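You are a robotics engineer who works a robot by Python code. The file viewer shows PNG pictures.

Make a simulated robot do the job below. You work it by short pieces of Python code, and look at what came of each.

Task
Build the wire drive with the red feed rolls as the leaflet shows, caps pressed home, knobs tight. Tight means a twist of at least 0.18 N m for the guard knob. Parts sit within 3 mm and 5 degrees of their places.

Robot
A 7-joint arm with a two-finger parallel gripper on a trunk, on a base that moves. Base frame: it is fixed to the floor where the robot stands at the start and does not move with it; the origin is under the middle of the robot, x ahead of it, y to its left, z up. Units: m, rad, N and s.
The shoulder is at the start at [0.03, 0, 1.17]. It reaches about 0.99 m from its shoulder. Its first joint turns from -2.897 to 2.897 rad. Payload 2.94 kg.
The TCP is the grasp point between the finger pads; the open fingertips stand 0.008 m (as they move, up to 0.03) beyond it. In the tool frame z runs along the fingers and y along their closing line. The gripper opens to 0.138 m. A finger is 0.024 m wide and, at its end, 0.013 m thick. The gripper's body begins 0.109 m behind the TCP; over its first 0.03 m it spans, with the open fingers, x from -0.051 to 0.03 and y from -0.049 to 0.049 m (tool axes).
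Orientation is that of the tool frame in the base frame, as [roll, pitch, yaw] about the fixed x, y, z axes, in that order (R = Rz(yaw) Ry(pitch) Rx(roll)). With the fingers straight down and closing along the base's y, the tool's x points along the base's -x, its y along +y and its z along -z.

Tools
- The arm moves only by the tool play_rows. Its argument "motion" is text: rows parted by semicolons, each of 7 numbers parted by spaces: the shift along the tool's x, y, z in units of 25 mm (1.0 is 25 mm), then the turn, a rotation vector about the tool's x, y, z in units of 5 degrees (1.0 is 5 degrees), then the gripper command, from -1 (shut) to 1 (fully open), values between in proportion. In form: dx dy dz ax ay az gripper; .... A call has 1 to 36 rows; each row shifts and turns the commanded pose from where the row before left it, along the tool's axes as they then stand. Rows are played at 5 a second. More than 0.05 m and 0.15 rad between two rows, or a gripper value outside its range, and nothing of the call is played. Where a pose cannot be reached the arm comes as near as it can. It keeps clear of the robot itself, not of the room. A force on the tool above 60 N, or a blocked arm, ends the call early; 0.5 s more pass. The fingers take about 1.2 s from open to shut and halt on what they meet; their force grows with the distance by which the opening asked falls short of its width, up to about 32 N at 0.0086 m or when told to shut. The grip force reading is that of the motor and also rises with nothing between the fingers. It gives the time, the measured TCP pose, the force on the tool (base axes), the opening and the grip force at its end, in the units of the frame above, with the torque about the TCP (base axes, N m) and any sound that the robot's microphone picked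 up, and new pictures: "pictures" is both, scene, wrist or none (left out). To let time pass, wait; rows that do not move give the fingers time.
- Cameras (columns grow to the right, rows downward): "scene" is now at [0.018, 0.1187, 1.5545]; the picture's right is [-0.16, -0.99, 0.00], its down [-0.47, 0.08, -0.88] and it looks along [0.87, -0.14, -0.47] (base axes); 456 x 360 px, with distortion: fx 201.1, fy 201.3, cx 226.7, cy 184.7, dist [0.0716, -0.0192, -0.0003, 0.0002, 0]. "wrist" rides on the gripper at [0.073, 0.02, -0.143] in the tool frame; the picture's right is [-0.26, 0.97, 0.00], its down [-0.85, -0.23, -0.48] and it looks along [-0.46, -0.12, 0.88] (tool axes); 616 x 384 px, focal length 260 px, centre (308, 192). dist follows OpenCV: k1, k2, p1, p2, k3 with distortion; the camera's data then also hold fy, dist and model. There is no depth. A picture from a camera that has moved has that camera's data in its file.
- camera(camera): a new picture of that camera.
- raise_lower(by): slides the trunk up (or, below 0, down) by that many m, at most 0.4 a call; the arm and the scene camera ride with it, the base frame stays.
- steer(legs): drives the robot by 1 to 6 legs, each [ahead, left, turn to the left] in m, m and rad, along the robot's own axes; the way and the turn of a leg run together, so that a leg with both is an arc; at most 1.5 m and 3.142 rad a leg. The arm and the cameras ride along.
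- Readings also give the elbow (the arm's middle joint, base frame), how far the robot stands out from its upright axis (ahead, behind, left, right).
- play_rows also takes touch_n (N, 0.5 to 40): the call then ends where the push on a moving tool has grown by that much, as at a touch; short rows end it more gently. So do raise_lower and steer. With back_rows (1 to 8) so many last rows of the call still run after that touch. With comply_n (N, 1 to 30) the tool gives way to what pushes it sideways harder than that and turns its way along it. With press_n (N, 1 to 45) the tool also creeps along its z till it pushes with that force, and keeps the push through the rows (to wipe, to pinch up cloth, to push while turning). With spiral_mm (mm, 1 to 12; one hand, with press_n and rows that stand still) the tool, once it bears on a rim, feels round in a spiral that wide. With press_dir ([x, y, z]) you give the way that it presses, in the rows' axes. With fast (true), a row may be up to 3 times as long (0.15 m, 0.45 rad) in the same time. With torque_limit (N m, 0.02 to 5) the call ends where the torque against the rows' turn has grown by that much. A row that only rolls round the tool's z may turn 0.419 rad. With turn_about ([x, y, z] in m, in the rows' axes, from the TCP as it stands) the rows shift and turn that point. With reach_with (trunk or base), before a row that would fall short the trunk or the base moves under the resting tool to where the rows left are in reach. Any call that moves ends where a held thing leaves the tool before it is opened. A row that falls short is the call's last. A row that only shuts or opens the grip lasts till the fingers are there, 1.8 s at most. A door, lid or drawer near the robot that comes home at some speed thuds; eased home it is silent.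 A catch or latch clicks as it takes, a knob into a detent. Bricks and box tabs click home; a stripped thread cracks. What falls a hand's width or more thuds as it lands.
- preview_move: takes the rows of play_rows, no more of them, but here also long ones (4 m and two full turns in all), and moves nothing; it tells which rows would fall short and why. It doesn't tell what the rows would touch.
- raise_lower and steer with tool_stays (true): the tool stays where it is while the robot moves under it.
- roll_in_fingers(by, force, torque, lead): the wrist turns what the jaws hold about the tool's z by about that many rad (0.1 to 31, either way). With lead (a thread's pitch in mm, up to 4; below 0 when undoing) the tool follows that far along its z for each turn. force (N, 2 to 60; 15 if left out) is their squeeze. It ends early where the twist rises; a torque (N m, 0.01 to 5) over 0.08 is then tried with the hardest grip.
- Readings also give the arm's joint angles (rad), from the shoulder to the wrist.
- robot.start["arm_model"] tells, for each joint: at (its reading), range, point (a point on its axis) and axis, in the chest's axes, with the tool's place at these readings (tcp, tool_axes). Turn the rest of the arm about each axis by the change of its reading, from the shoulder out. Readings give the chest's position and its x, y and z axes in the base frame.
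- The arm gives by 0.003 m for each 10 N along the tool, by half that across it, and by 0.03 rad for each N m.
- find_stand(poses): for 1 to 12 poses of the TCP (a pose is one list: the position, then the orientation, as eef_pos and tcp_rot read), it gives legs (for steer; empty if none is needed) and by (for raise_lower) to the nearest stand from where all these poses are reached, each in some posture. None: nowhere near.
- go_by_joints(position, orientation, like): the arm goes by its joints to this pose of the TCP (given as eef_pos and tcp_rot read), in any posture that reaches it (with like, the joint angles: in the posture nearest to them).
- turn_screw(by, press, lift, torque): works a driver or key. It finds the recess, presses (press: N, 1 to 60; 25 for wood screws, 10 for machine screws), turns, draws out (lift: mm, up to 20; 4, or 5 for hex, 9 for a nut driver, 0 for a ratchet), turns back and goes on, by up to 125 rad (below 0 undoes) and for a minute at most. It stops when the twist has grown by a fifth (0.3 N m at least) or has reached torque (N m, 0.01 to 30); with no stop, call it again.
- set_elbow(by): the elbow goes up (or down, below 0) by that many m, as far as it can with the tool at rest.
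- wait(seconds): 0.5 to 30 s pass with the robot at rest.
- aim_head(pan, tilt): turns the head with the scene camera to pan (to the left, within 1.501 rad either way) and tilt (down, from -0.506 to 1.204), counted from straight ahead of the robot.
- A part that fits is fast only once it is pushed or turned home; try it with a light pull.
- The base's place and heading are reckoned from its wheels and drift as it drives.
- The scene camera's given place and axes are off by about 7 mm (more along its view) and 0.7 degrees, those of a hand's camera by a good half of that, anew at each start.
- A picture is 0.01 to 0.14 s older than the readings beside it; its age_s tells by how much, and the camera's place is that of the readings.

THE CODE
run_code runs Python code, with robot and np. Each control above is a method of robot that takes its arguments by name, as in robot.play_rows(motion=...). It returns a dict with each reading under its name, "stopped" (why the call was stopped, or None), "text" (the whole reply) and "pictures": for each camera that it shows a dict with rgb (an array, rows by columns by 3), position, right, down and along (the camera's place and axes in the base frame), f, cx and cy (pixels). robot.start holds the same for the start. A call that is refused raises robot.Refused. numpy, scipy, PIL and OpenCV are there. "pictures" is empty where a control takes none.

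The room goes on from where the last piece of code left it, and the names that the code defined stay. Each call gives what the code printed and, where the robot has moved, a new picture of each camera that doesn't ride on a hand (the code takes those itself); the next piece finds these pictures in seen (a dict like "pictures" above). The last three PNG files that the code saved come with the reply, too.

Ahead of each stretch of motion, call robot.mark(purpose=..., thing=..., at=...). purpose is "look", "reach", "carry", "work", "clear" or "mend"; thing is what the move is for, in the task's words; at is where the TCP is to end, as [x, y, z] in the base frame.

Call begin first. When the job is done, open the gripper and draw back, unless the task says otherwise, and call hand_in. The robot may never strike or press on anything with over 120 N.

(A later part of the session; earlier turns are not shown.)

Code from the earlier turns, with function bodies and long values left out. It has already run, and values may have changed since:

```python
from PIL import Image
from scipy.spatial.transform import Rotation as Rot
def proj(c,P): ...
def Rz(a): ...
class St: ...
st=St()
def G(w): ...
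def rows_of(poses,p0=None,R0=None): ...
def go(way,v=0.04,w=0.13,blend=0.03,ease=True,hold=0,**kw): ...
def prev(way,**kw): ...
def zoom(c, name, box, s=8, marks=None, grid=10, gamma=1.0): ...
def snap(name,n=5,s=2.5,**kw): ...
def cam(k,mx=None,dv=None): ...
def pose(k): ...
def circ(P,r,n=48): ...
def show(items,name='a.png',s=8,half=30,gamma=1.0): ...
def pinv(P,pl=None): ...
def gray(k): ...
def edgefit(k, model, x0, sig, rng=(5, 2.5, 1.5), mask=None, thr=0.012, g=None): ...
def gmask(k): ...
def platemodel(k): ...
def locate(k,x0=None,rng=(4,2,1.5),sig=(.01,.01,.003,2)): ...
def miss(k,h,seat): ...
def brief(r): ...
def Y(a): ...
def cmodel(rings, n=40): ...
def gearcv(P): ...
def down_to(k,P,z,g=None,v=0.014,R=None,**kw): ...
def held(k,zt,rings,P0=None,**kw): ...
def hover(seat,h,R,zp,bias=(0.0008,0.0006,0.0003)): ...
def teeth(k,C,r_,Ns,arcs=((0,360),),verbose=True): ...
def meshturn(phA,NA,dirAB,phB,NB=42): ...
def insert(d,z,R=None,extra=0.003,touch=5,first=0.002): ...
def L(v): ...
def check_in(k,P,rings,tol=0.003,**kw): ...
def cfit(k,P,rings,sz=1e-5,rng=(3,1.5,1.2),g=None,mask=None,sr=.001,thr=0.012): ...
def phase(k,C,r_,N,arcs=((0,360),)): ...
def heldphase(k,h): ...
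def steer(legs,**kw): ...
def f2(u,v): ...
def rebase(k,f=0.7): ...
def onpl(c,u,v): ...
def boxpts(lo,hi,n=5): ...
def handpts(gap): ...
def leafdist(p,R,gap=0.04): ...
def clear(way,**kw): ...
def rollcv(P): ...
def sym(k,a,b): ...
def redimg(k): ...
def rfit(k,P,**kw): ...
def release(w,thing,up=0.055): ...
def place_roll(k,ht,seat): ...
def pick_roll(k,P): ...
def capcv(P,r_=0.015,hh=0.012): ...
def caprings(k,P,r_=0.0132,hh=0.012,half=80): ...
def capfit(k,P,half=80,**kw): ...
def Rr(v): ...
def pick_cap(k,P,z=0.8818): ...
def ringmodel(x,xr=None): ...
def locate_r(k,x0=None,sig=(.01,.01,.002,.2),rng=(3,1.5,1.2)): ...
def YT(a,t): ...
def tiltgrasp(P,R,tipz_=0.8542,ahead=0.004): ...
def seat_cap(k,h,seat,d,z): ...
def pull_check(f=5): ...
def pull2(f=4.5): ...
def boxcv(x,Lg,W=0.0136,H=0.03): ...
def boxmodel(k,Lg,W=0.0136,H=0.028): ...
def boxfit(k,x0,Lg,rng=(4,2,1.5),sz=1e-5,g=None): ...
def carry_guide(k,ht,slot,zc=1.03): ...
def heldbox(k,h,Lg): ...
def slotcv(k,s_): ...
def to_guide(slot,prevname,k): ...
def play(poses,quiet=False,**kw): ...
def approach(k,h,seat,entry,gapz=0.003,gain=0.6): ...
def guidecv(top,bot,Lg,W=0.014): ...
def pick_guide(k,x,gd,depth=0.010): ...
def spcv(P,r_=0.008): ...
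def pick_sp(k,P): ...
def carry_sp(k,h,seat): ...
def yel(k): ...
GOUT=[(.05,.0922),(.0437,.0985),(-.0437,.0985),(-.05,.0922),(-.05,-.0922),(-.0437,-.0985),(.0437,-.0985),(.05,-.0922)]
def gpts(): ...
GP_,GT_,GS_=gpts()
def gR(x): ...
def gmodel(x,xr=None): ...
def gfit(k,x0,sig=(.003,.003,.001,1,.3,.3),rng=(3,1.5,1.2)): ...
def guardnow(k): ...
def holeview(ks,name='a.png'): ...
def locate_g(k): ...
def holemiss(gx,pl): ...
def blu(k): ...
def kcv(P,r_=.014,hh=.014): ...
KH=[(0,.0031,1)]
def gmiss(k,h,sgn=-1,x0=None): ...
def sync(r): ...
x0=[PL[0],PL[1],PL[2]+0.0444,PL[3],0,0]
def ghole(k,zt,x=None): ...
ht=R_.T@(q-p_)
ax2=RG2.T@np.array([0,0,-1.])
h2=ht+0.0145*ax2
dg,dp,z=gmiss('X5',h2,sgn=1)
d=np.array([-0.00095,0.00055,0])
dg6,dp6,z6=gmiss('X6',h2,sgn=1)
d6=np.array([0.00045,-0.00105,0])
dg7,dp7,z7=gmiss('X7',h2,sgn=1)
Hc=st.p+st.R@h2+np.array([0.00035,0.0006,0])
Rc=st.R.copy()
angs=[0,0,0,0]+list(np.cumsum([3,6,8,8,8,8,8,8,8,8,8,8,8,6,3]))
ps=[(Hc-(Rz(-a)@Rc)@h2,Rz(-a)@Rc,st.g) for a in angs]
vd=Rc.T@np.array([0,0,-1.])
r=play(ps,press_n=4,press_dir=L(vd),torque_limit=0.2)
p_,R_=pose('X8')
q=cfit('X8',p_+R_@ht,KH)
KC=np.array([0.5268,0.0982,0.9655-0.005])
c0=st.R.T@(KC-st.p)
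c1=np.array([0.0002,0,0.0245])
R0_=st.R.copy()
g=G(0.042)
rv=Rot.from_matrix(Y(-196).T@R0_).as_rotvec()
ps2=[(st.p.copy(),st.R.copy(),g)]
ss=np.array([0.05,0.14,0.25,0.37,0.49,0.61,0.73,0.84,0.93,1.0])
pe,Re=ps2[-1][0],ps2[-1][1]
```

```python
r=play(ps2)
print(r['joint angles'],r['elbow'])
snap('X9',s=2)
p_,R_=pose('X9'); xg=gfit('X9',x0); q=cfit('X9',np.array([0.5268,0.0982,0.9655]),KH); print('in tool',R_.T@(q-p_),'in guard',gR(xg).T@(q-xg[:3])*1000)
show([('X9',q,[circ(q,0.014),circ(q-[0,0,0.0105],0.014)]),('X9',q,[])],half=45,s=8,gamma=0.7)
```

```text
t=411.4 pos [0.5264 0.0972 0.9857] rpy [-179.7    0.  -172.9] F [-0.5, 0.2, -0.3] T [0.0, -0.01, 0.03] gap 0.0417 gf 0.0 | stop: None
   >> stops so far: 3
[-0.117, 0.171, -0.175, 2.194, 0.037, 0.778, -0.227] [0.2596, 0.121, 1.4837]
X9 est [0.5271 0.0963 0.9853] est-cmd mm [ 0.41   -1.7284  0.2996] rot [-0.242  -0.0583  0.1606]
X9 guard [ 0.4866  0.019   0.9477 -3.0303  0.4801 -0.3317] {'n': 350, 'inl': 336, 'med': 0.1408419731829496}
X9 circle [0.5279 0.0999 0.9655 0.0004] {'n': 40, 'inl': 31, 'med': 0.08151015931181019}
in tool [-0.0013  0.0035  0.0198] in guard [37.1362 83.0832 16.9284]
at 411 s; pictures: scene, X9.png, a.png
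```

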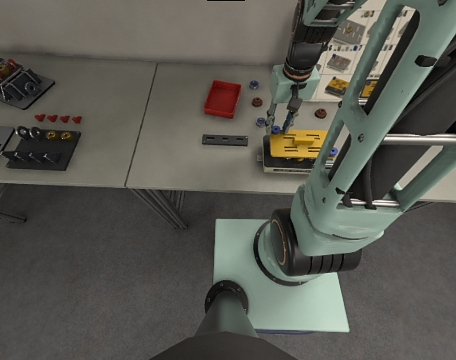

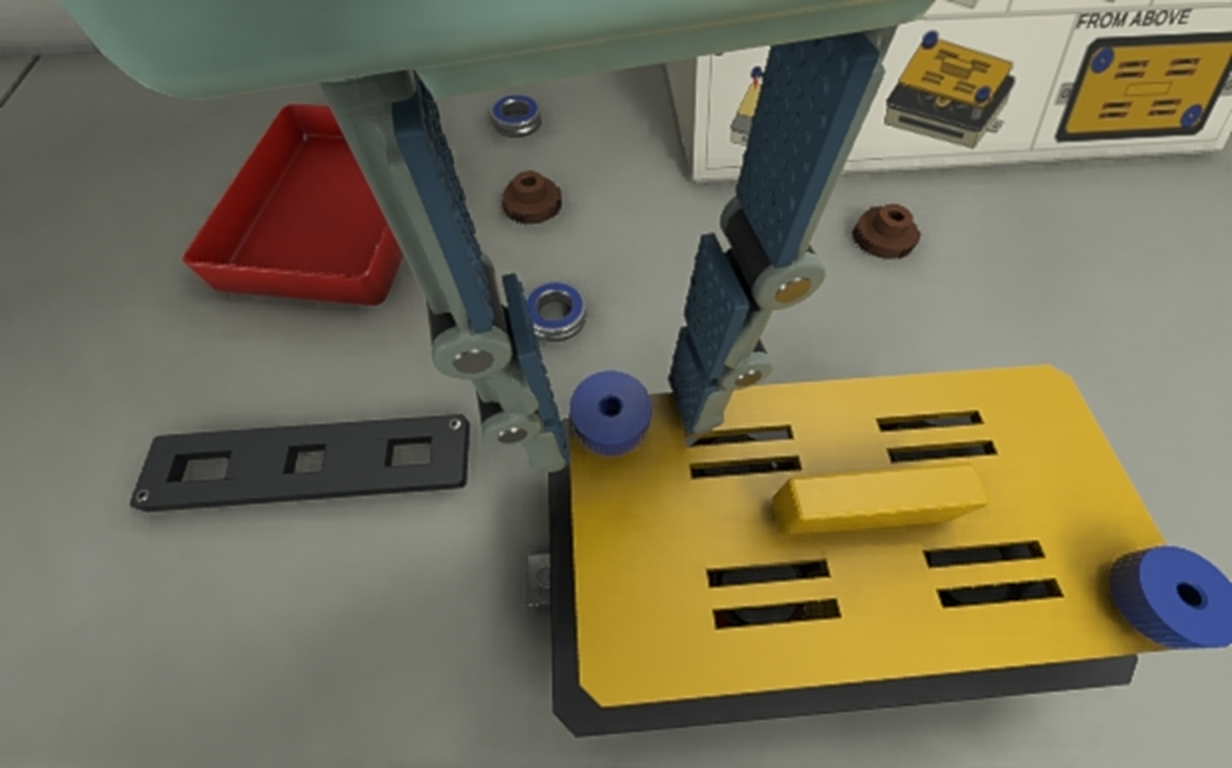

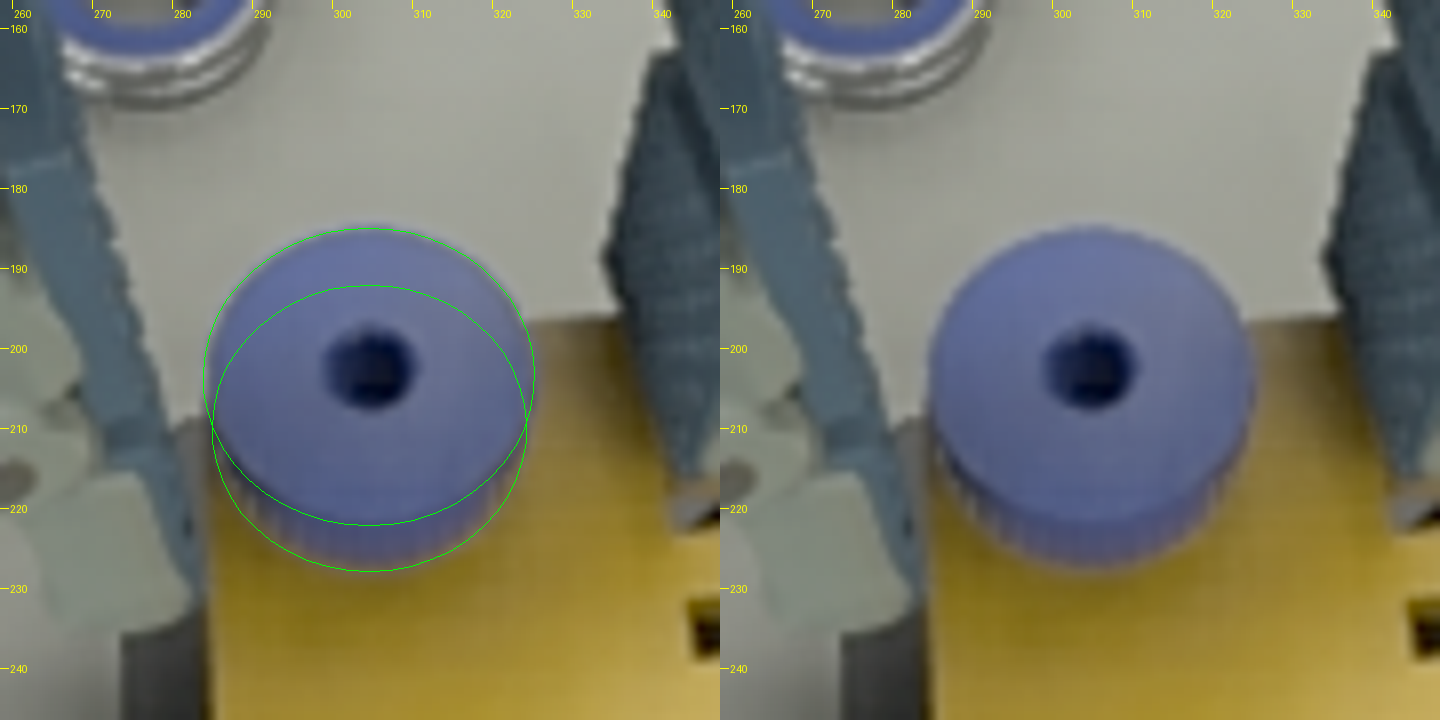

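```python
dd=np.array([0.0005,0.002,-0.0003])
r=play([(st.p+dd*0.6,st.R,G(0.038)),(st.p+dd,st.R,G(0.034))])
snap('X10',s=0)
p_,R_=pose('X10'); q=cfit('X10',q,KH); print('in tool',R_.T@(q-p_),q)
```

```text
t=412.1 pos [0.5266 0.1007 0.9843] rpy [-179.7   -0.1 -172.9] F [-0.1, -0.4, -0.2] T [-0.01, 0.01, 0.03] gap 0.0336 gf 0.2 | stop: None
   >> stops so far: 3
X10 est [0.5274 0.0997 0.984 ] est-cmd mm [ 0.2409 -0.3898 -0.7181] rot [-0.2607 -0.0282  0.1272]
X10 circle [0.5285 0.0996 0.9655 0.0007] {'n': 31, 'inl': 31, 'med': 0.12911371125016524}
in tool [-0.0011 -0.0001  0.0185] [0.5285 0.0996 0.9655]
at 412 s; pictures: scene
```

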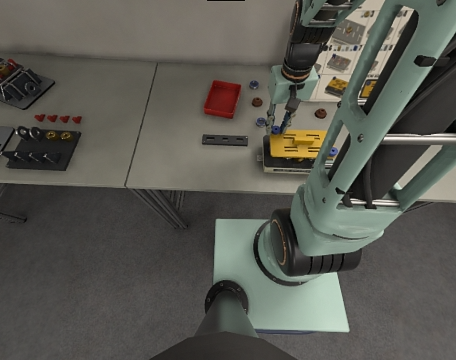

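```python
robot.mark(purpose='work',thing='second guard knob',at=L(st.p-[0,0,0.0035]))
r=robot.roll_in_fingers(by=29,force=20,torque=0.26,lead=1.0)
sync(r); print(r['text'])
snap('X11',s=2)
ghole('X11',0.0185)
```

```text
time: 479.5
eef_pos: [0.5267, 0.0996, 0.9796]
tcp_rot: [3.136, -0.001, 0.292]
force: [0.1, -0.3, 0.7]
mean force: [0.01, -0.05, -0.12]
wrist_torque: [0.0, -0.01, 0.02]
finger_gap: 0.0413
grasp_force: 0.1
joint angles: [-0.347, 0.194, -0.415, 2.201, 0.105, 0.764, 2.695]
elbow: [0.2619, 0.1414, 1.4817]
trunk travel left (down, up): [-0.353, 0.1]
robot x, y, heading: [0.1367, 0.1233, -0.018]
stands out: [0.492, 0.283, 0.283, 0.283]
chest position: [0.1339, 0.1215, 1.1344]
chest axes: [[0.9998, -0.021, 0.0], [0.021, 0.9998, 0.0], [0.0, 0.0, 1.0]]
head pan, tilt: [0.0, 1.15]
stops so far: 3
fingers rolled: 21.817
strokes: 8
X11 est [0.5266 0.0989 0.9798] est-cmd mm [-0.5051 -0.0389  0.    ] rot [ 0.0156  0.0785 -0.0787]
X11 guard [ 0.4855  0.018   0.9469 -3.0831  0.3003  0.3969] {'n': 205, 'inl': 180, 'med': 0.20827144833104433}
X11 circle [0.5261 0.0989 0.9613 0.0007] {'n': 38, 'inl': 36, 'med': 0.14663203038383565}
   in guard [36.1336 83.0388 14.2199]
at 480 s; pictures: scene, X11.png
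```

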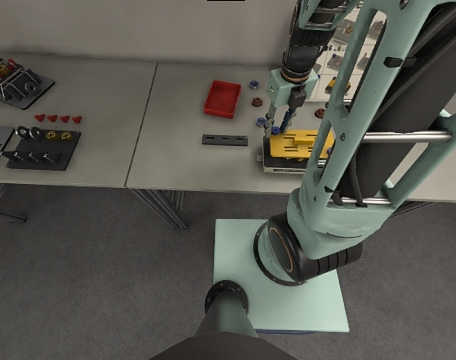

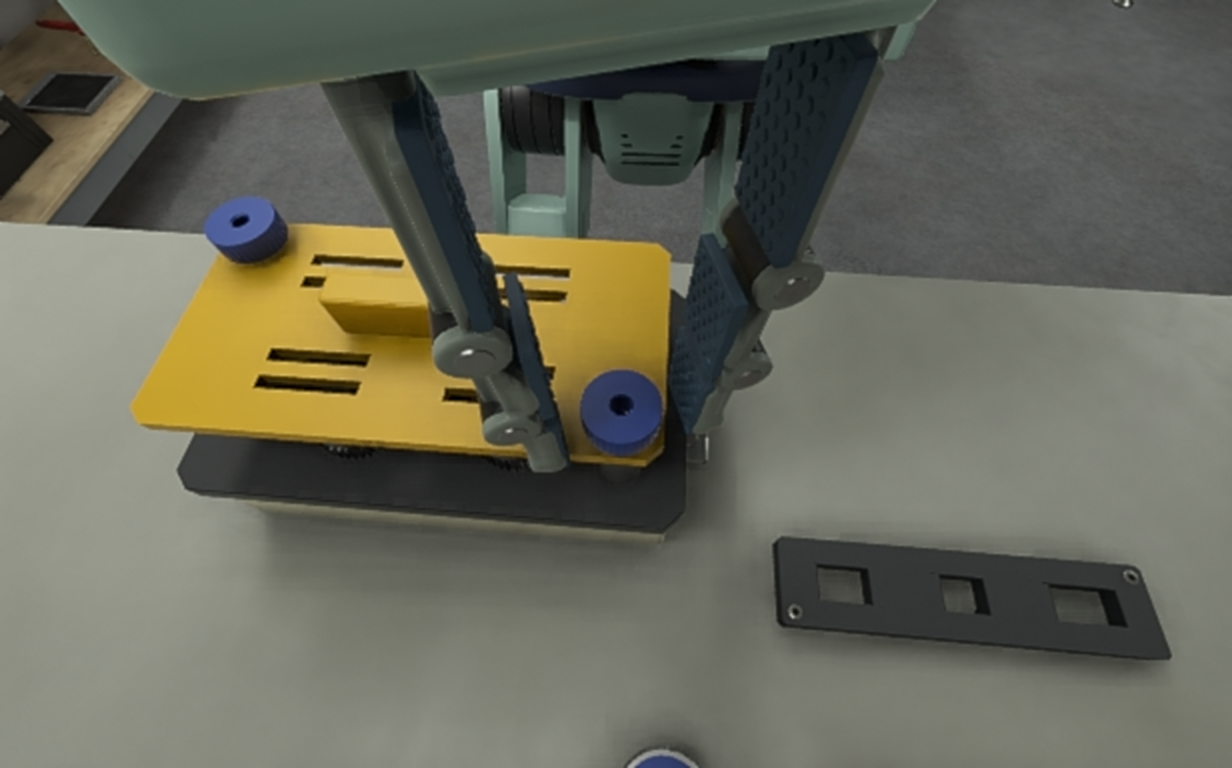

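```python
r=robot.roll_in_fingers(by=12,force=20,torque=0.26,lead=0.5)
sync(r); print(r['text'])
snap('X12',s=2)
ghole('X12',0.0185)
```

```text
time: 500.2
eef_pos: [0.5282, 0.1002, 0.9781]
tcp_rot: [-3.135, 0.0, 2.026]
force: [-0.3, -0.1, -0.2]
mean force: [-0.19, 0.22, 0.22]
wrist_torque: [0.02, 0.02, -0.01]
finger_gap: 0.0408
grasp_force: 0.0
joint angles: [-0.124, 0.19, -0.175, 2.194, 0.042, 0.766, 1.016]
elbow: [0.2645, 0.1265, 1.4803]
trunk travel left (down, up): [-0.353, 0.1]
robot x, y, heading: [0.1367, 0.1233, -0.018]
stands out: [0.452, 0.283, 0.283, 0.283]
chest position: [0.1338, 0.1215, 1.1344]
chest axes: [[0.9998, -0.021, 0.0], [0.021, 0.9998, 0.0], [0.0, 0.0, 1.0]]
head pan, tilt: [0.0, 1.15]
stops so far: 3
fingers rolled: 2.339
strokes: 3
stopped: the twist at the wrist rose to the torque asked for
X12 est [0.5279 0.0987 0.9778] est-cmd mm [-0.413  -0.3977 -0.6028] rot [-0.0114 -0.0118  0.0473]
X12 guard [ 0.4866  0.0199  0.9474 -2.9521 -0.122  -0.596 ] {'n': 290, 'inl': 283, 'med': 0.17330331348774597}
X12 circle [0.5277 0.0982 0.9593 0.0002] {'n': 35, 'inl': 35, 'med': 0.14717907301792796}
   in guard [37.1546 80.2296 11.7378]
at 500 s; pictures: scene, X12.png
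```

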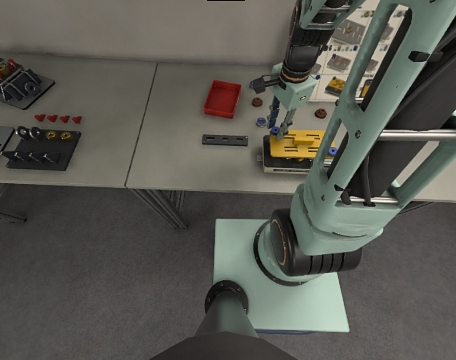

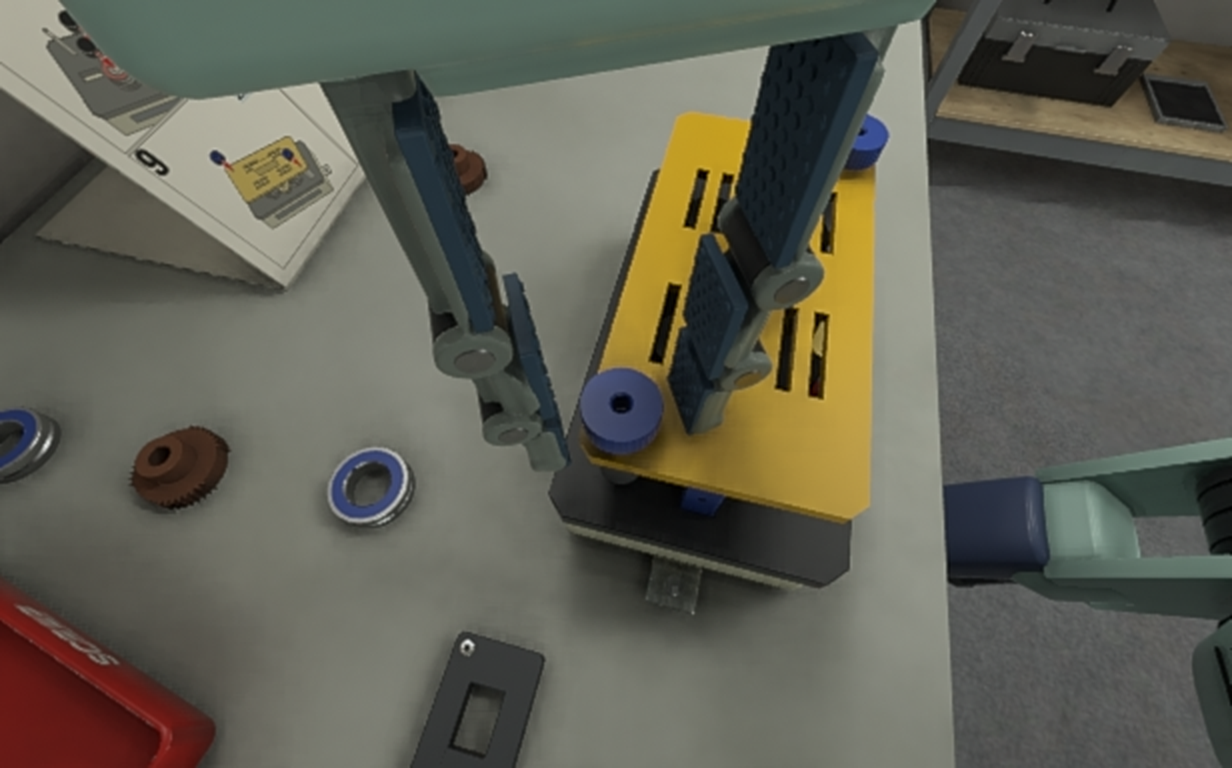

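```python
p0=st.p.copy(); PE=np.array([0.55,0.18,1.055])
way=[(p0+[0,0,0.045],None,G(0.05)),(PE,YT(-95,28),1.0)]
prev(way); clear(way)
robot.mark(purpose='clear',thing='second guard knob',at=L(PE))
go(way,v=0.025,blend=0.02)
snap('E1',n=8,s=2.5)
c=robot.camera(camera='scene')['pictures']['scene']
Image.fromarray(c['rgb']).crop((170,0,420,190)).resize((250*5,190*5),Image.BICUBIC).save('b.png')
```

```text
every row is in reach
leaflet clearance min 0.240 end 0.249
t=502.5 pos [0.5489 0.1804 1.0559] rpy [179.9  28.   85. ] F [0.1, -0.3, 0.0] T [0.02, -0.01, -0.02] gap 0.1379 gf 0.1 | stop: None
   >> stops so far: 3
E1 est [0.5492 0.1796 1.0548] est-cmd mm [-0.7687 -0.4123 -0.2208] rot [-0.0772 -0.0737  0.1083]
at 502 s; pictures: scene, E1.png, b.png
```

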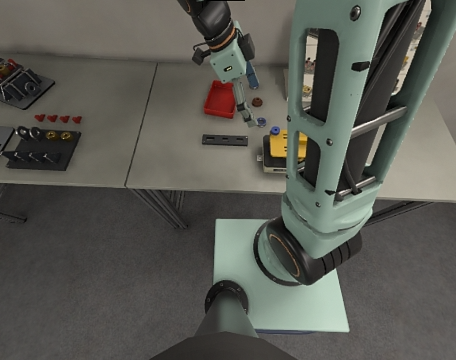

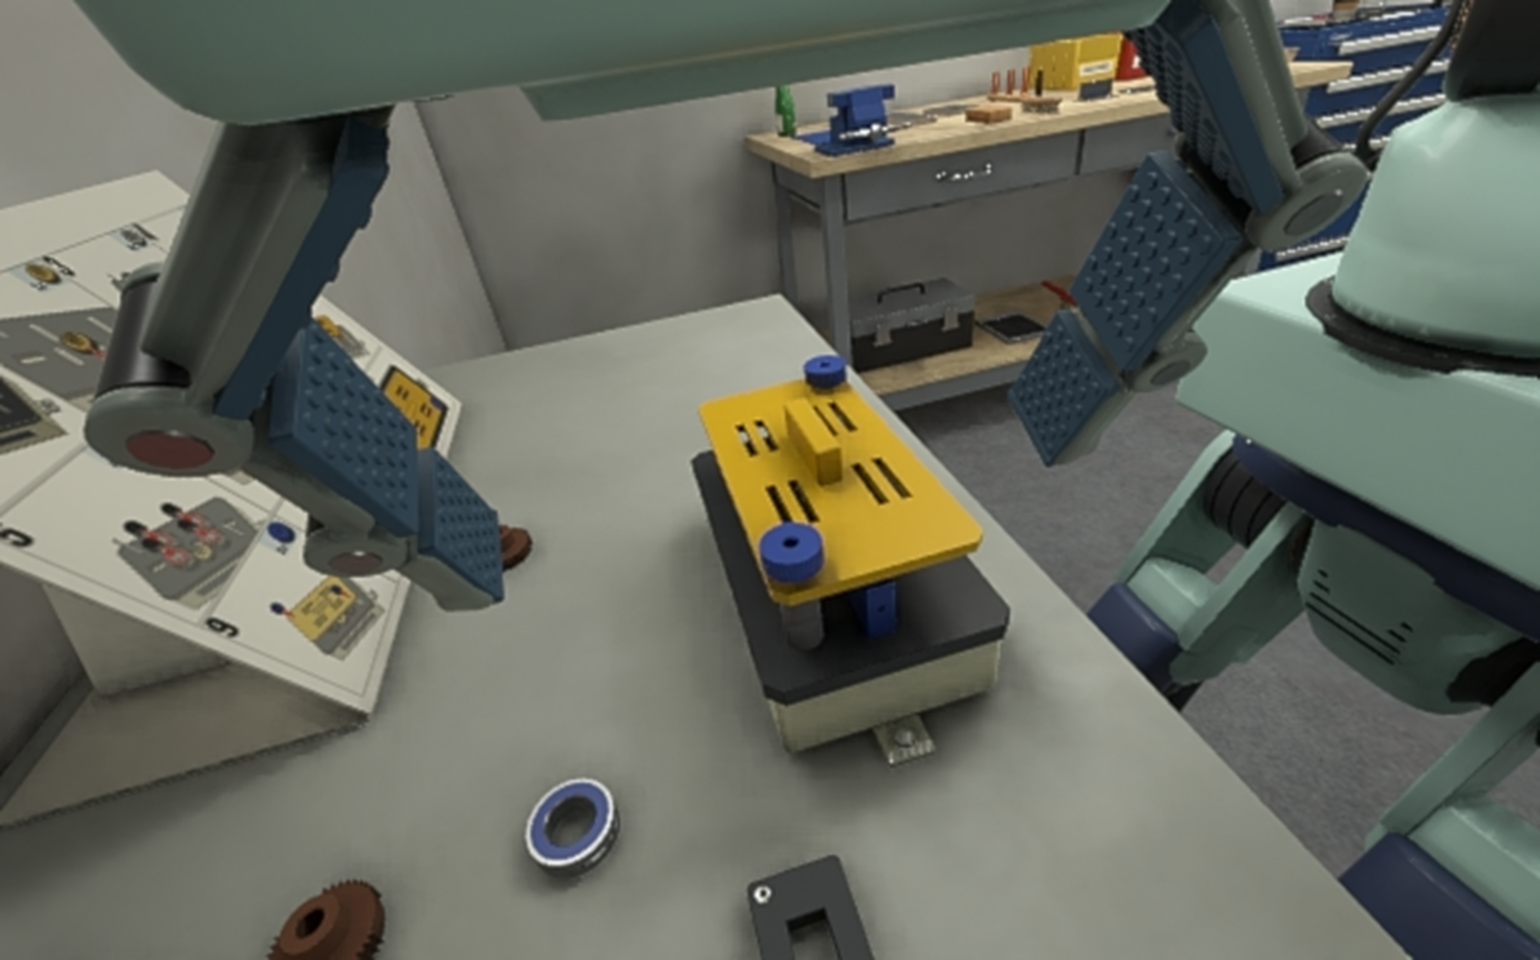

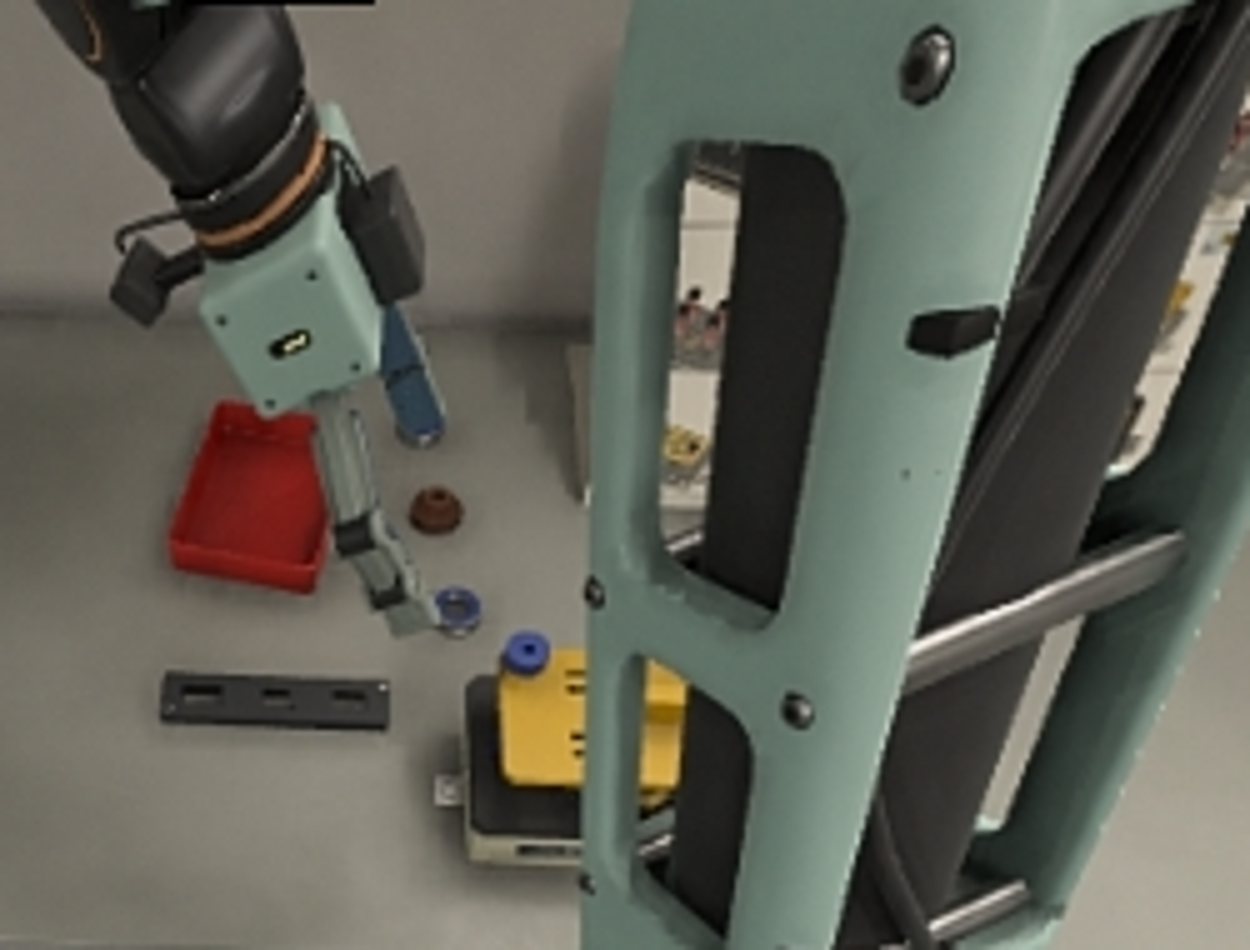

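```python
xg=gfit('E1',x0,sig=(.003,.003,.0005,1,.3,.3))
Rg=gR(xg); out=[]
for sg in (1,-1):
    P=xg[:3]+Rg@np.array([sg*0.036,sg*0.082,0.0145])
    q=cfit('E1',P,KH); cpos=cam('E1')['position']; dv=(q-cpos)/np.linalg.norm(q-cpos)
    t=np.linalg.lstsq(dv[:2,None],(P-q)[:2],rcond=None)[0][0]; qq=q+t*dv
    print('knob',sg,'top above guard mm',round((Rg.T@(qq-xg[:3]))[2]*1000,1),'side miss',np.round((qq-P)[:2]*1000,1))
    out.append(('E1',P,[circ(P,0.014),circ(P,0.003),circ(P-[0,0,0.0105],0.014)]))
show(out,half=25,s=12,gamma=0.8)
# knob 2: two-view check
def ray(k,P):
    q=cfit(k,P,KH); c=cam(k)['position']; return c,(q-c)/np.linalg.norm(q-c)
for name,P,ks in (('knob2',np.array([0.5268,0.0988,0.9615]),('E1','X12')),('knob1',np.array([0.4458,-0.0615,0.9615]),('E1','X11','X9','X8'))):
    A_=np.zeros((3,3));b_=np.zeros(3)
    for k in ks:
        c,d_=ray(k,P); M=np.eye(3)-np.outer(d_,d_); A_+=M; b_+=M@c
    print(name,np.linalg.solve(A_,b_))
```

```text
E1 guard [ 0.4865  0.0227  0.9491 -2.7518 -0.6519 -0.1624] {'n': 333, 'inl': 304, 'med': 0.23186121792203002}
E1 circle [ 0.5267  0.0982  0.9628 -0.0006] {'n': 40, 'inl': 40, 'med': 0.14577098857970072}
knob 1 top above guard mm 18.3 side miss [ 1.6 -0.4]
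E1 circle [ 0.4465 -0.0582  0.9644  0.0001] {'n': 40, 'inl': 40, 'med': 0.07301165304171092}
knob -1 top above guard mm 14.9 side miss [ 0.3 -0.1]
E1 circle [ 0.5263  0.0967  0.9615 -0.0006] {'n': 40, 'inl': 40, 'med': 0.14301422480865694}
X12 circle [0.5276 0.0992 0.9615 0.0001] {'n': 35, 'inl': 35, 'med': 0.1483602127342594}
knob2 [0.5274 0.1009 0.9651]
E1 circle [ 0.4443 -0.0643  0.9615  0.0001] {'n': 40, 'inl': 40, 'med': 0.07300770459186816}
X11 circle [ 0.4457 -0.061   0.9615 -0.0003] {'n': 40, 'inl': 40, 'med': 0.2425980227679171}
X9 circle [ 0.4465 -0.06    0.9615 -0.0001] {'n': 40, 'inl': 40, 'med': 0.10011782315187027}
X8 circle [ 0.4447 -0.0609  0.9615 -0.0006] {'n': 28, 'inl': 24, 'med': 0.1728139001346573}
knob1 [ 0.4464 -0.0597  0.9628]
at 502 s; pictures: a.png
```

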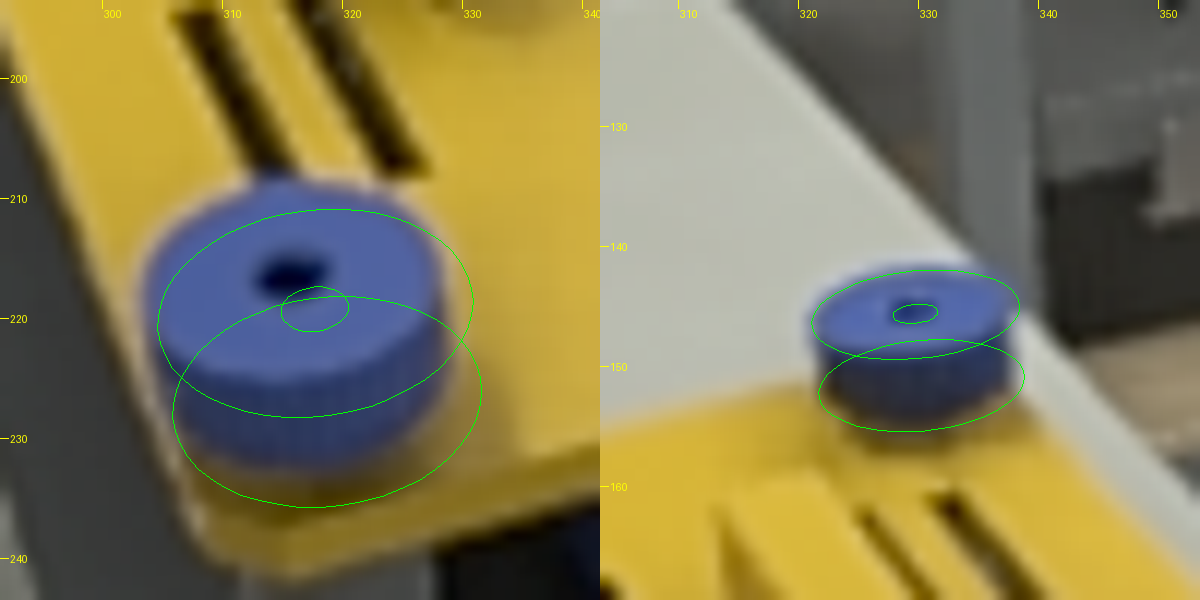

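```python
print(GOUT, GP_.shape, GS_[:5])
xn=np.array([0.4858,0.0183,0.9468,-3.05,0,0])
def outl(x,dz=0): 
    O=np.array([[*p[:2],dz] for p in GOUT]); O=np.vstack([O,O[:1]]); return O@gR(x).T+x[:3]
P2=xn[:3]+gR(xn)@np.array([0.036,0.082,0.0145]); P1=xn[:3]+gR(xn)@np.array([-0.036,-0.082,0.0145])
zoom('E1','a.png',(270,130,410,270),9,marks=[proj(cam('E1'),c) for c in (outl(xn),outl(xn,-0.004),circ(P2,0.014),circ(P2,0.003),circ(P1,0.014))],gamma=0.8)
```

```text
[(0.05, 0.0922), (0.0437, 0.0985), (-0.0437, 0.0985), (-0.05, 0.0922), (-0.05, -0.0922), (-0.0437, -0.0985), (0.0437, -0.0985), (0.05, -0.0922)] (460, 3) [-1 -1 -1 -1 -1]
at 502 s; pictures: a.png
```

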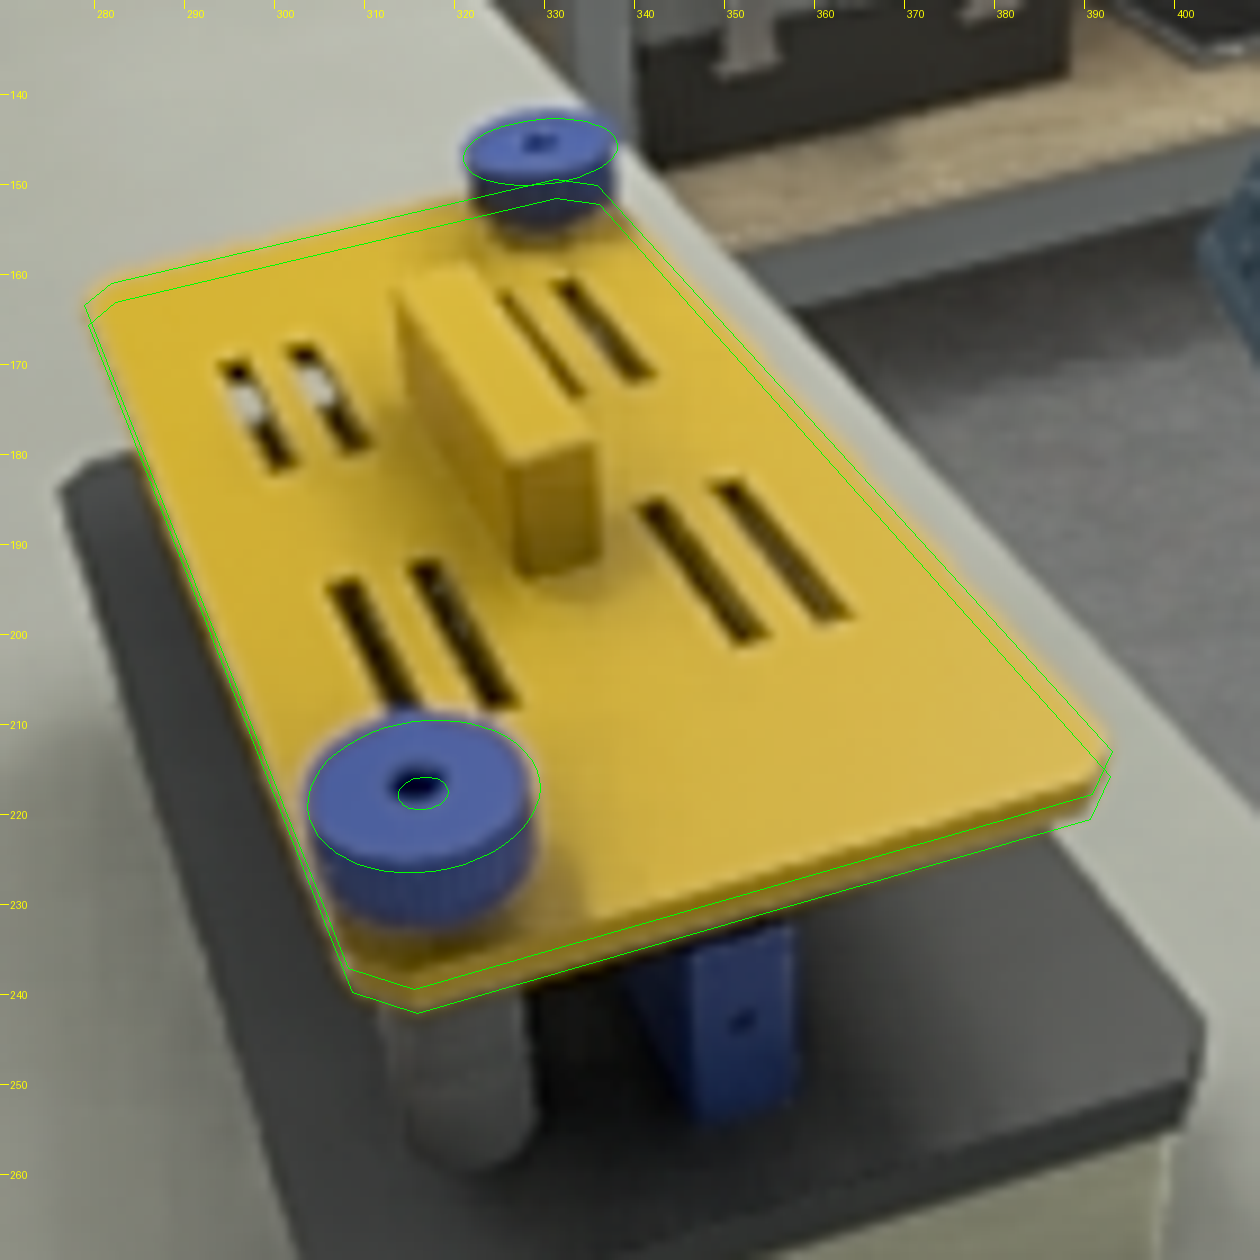

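Request:
hand_in()

```text
Handed in.
```

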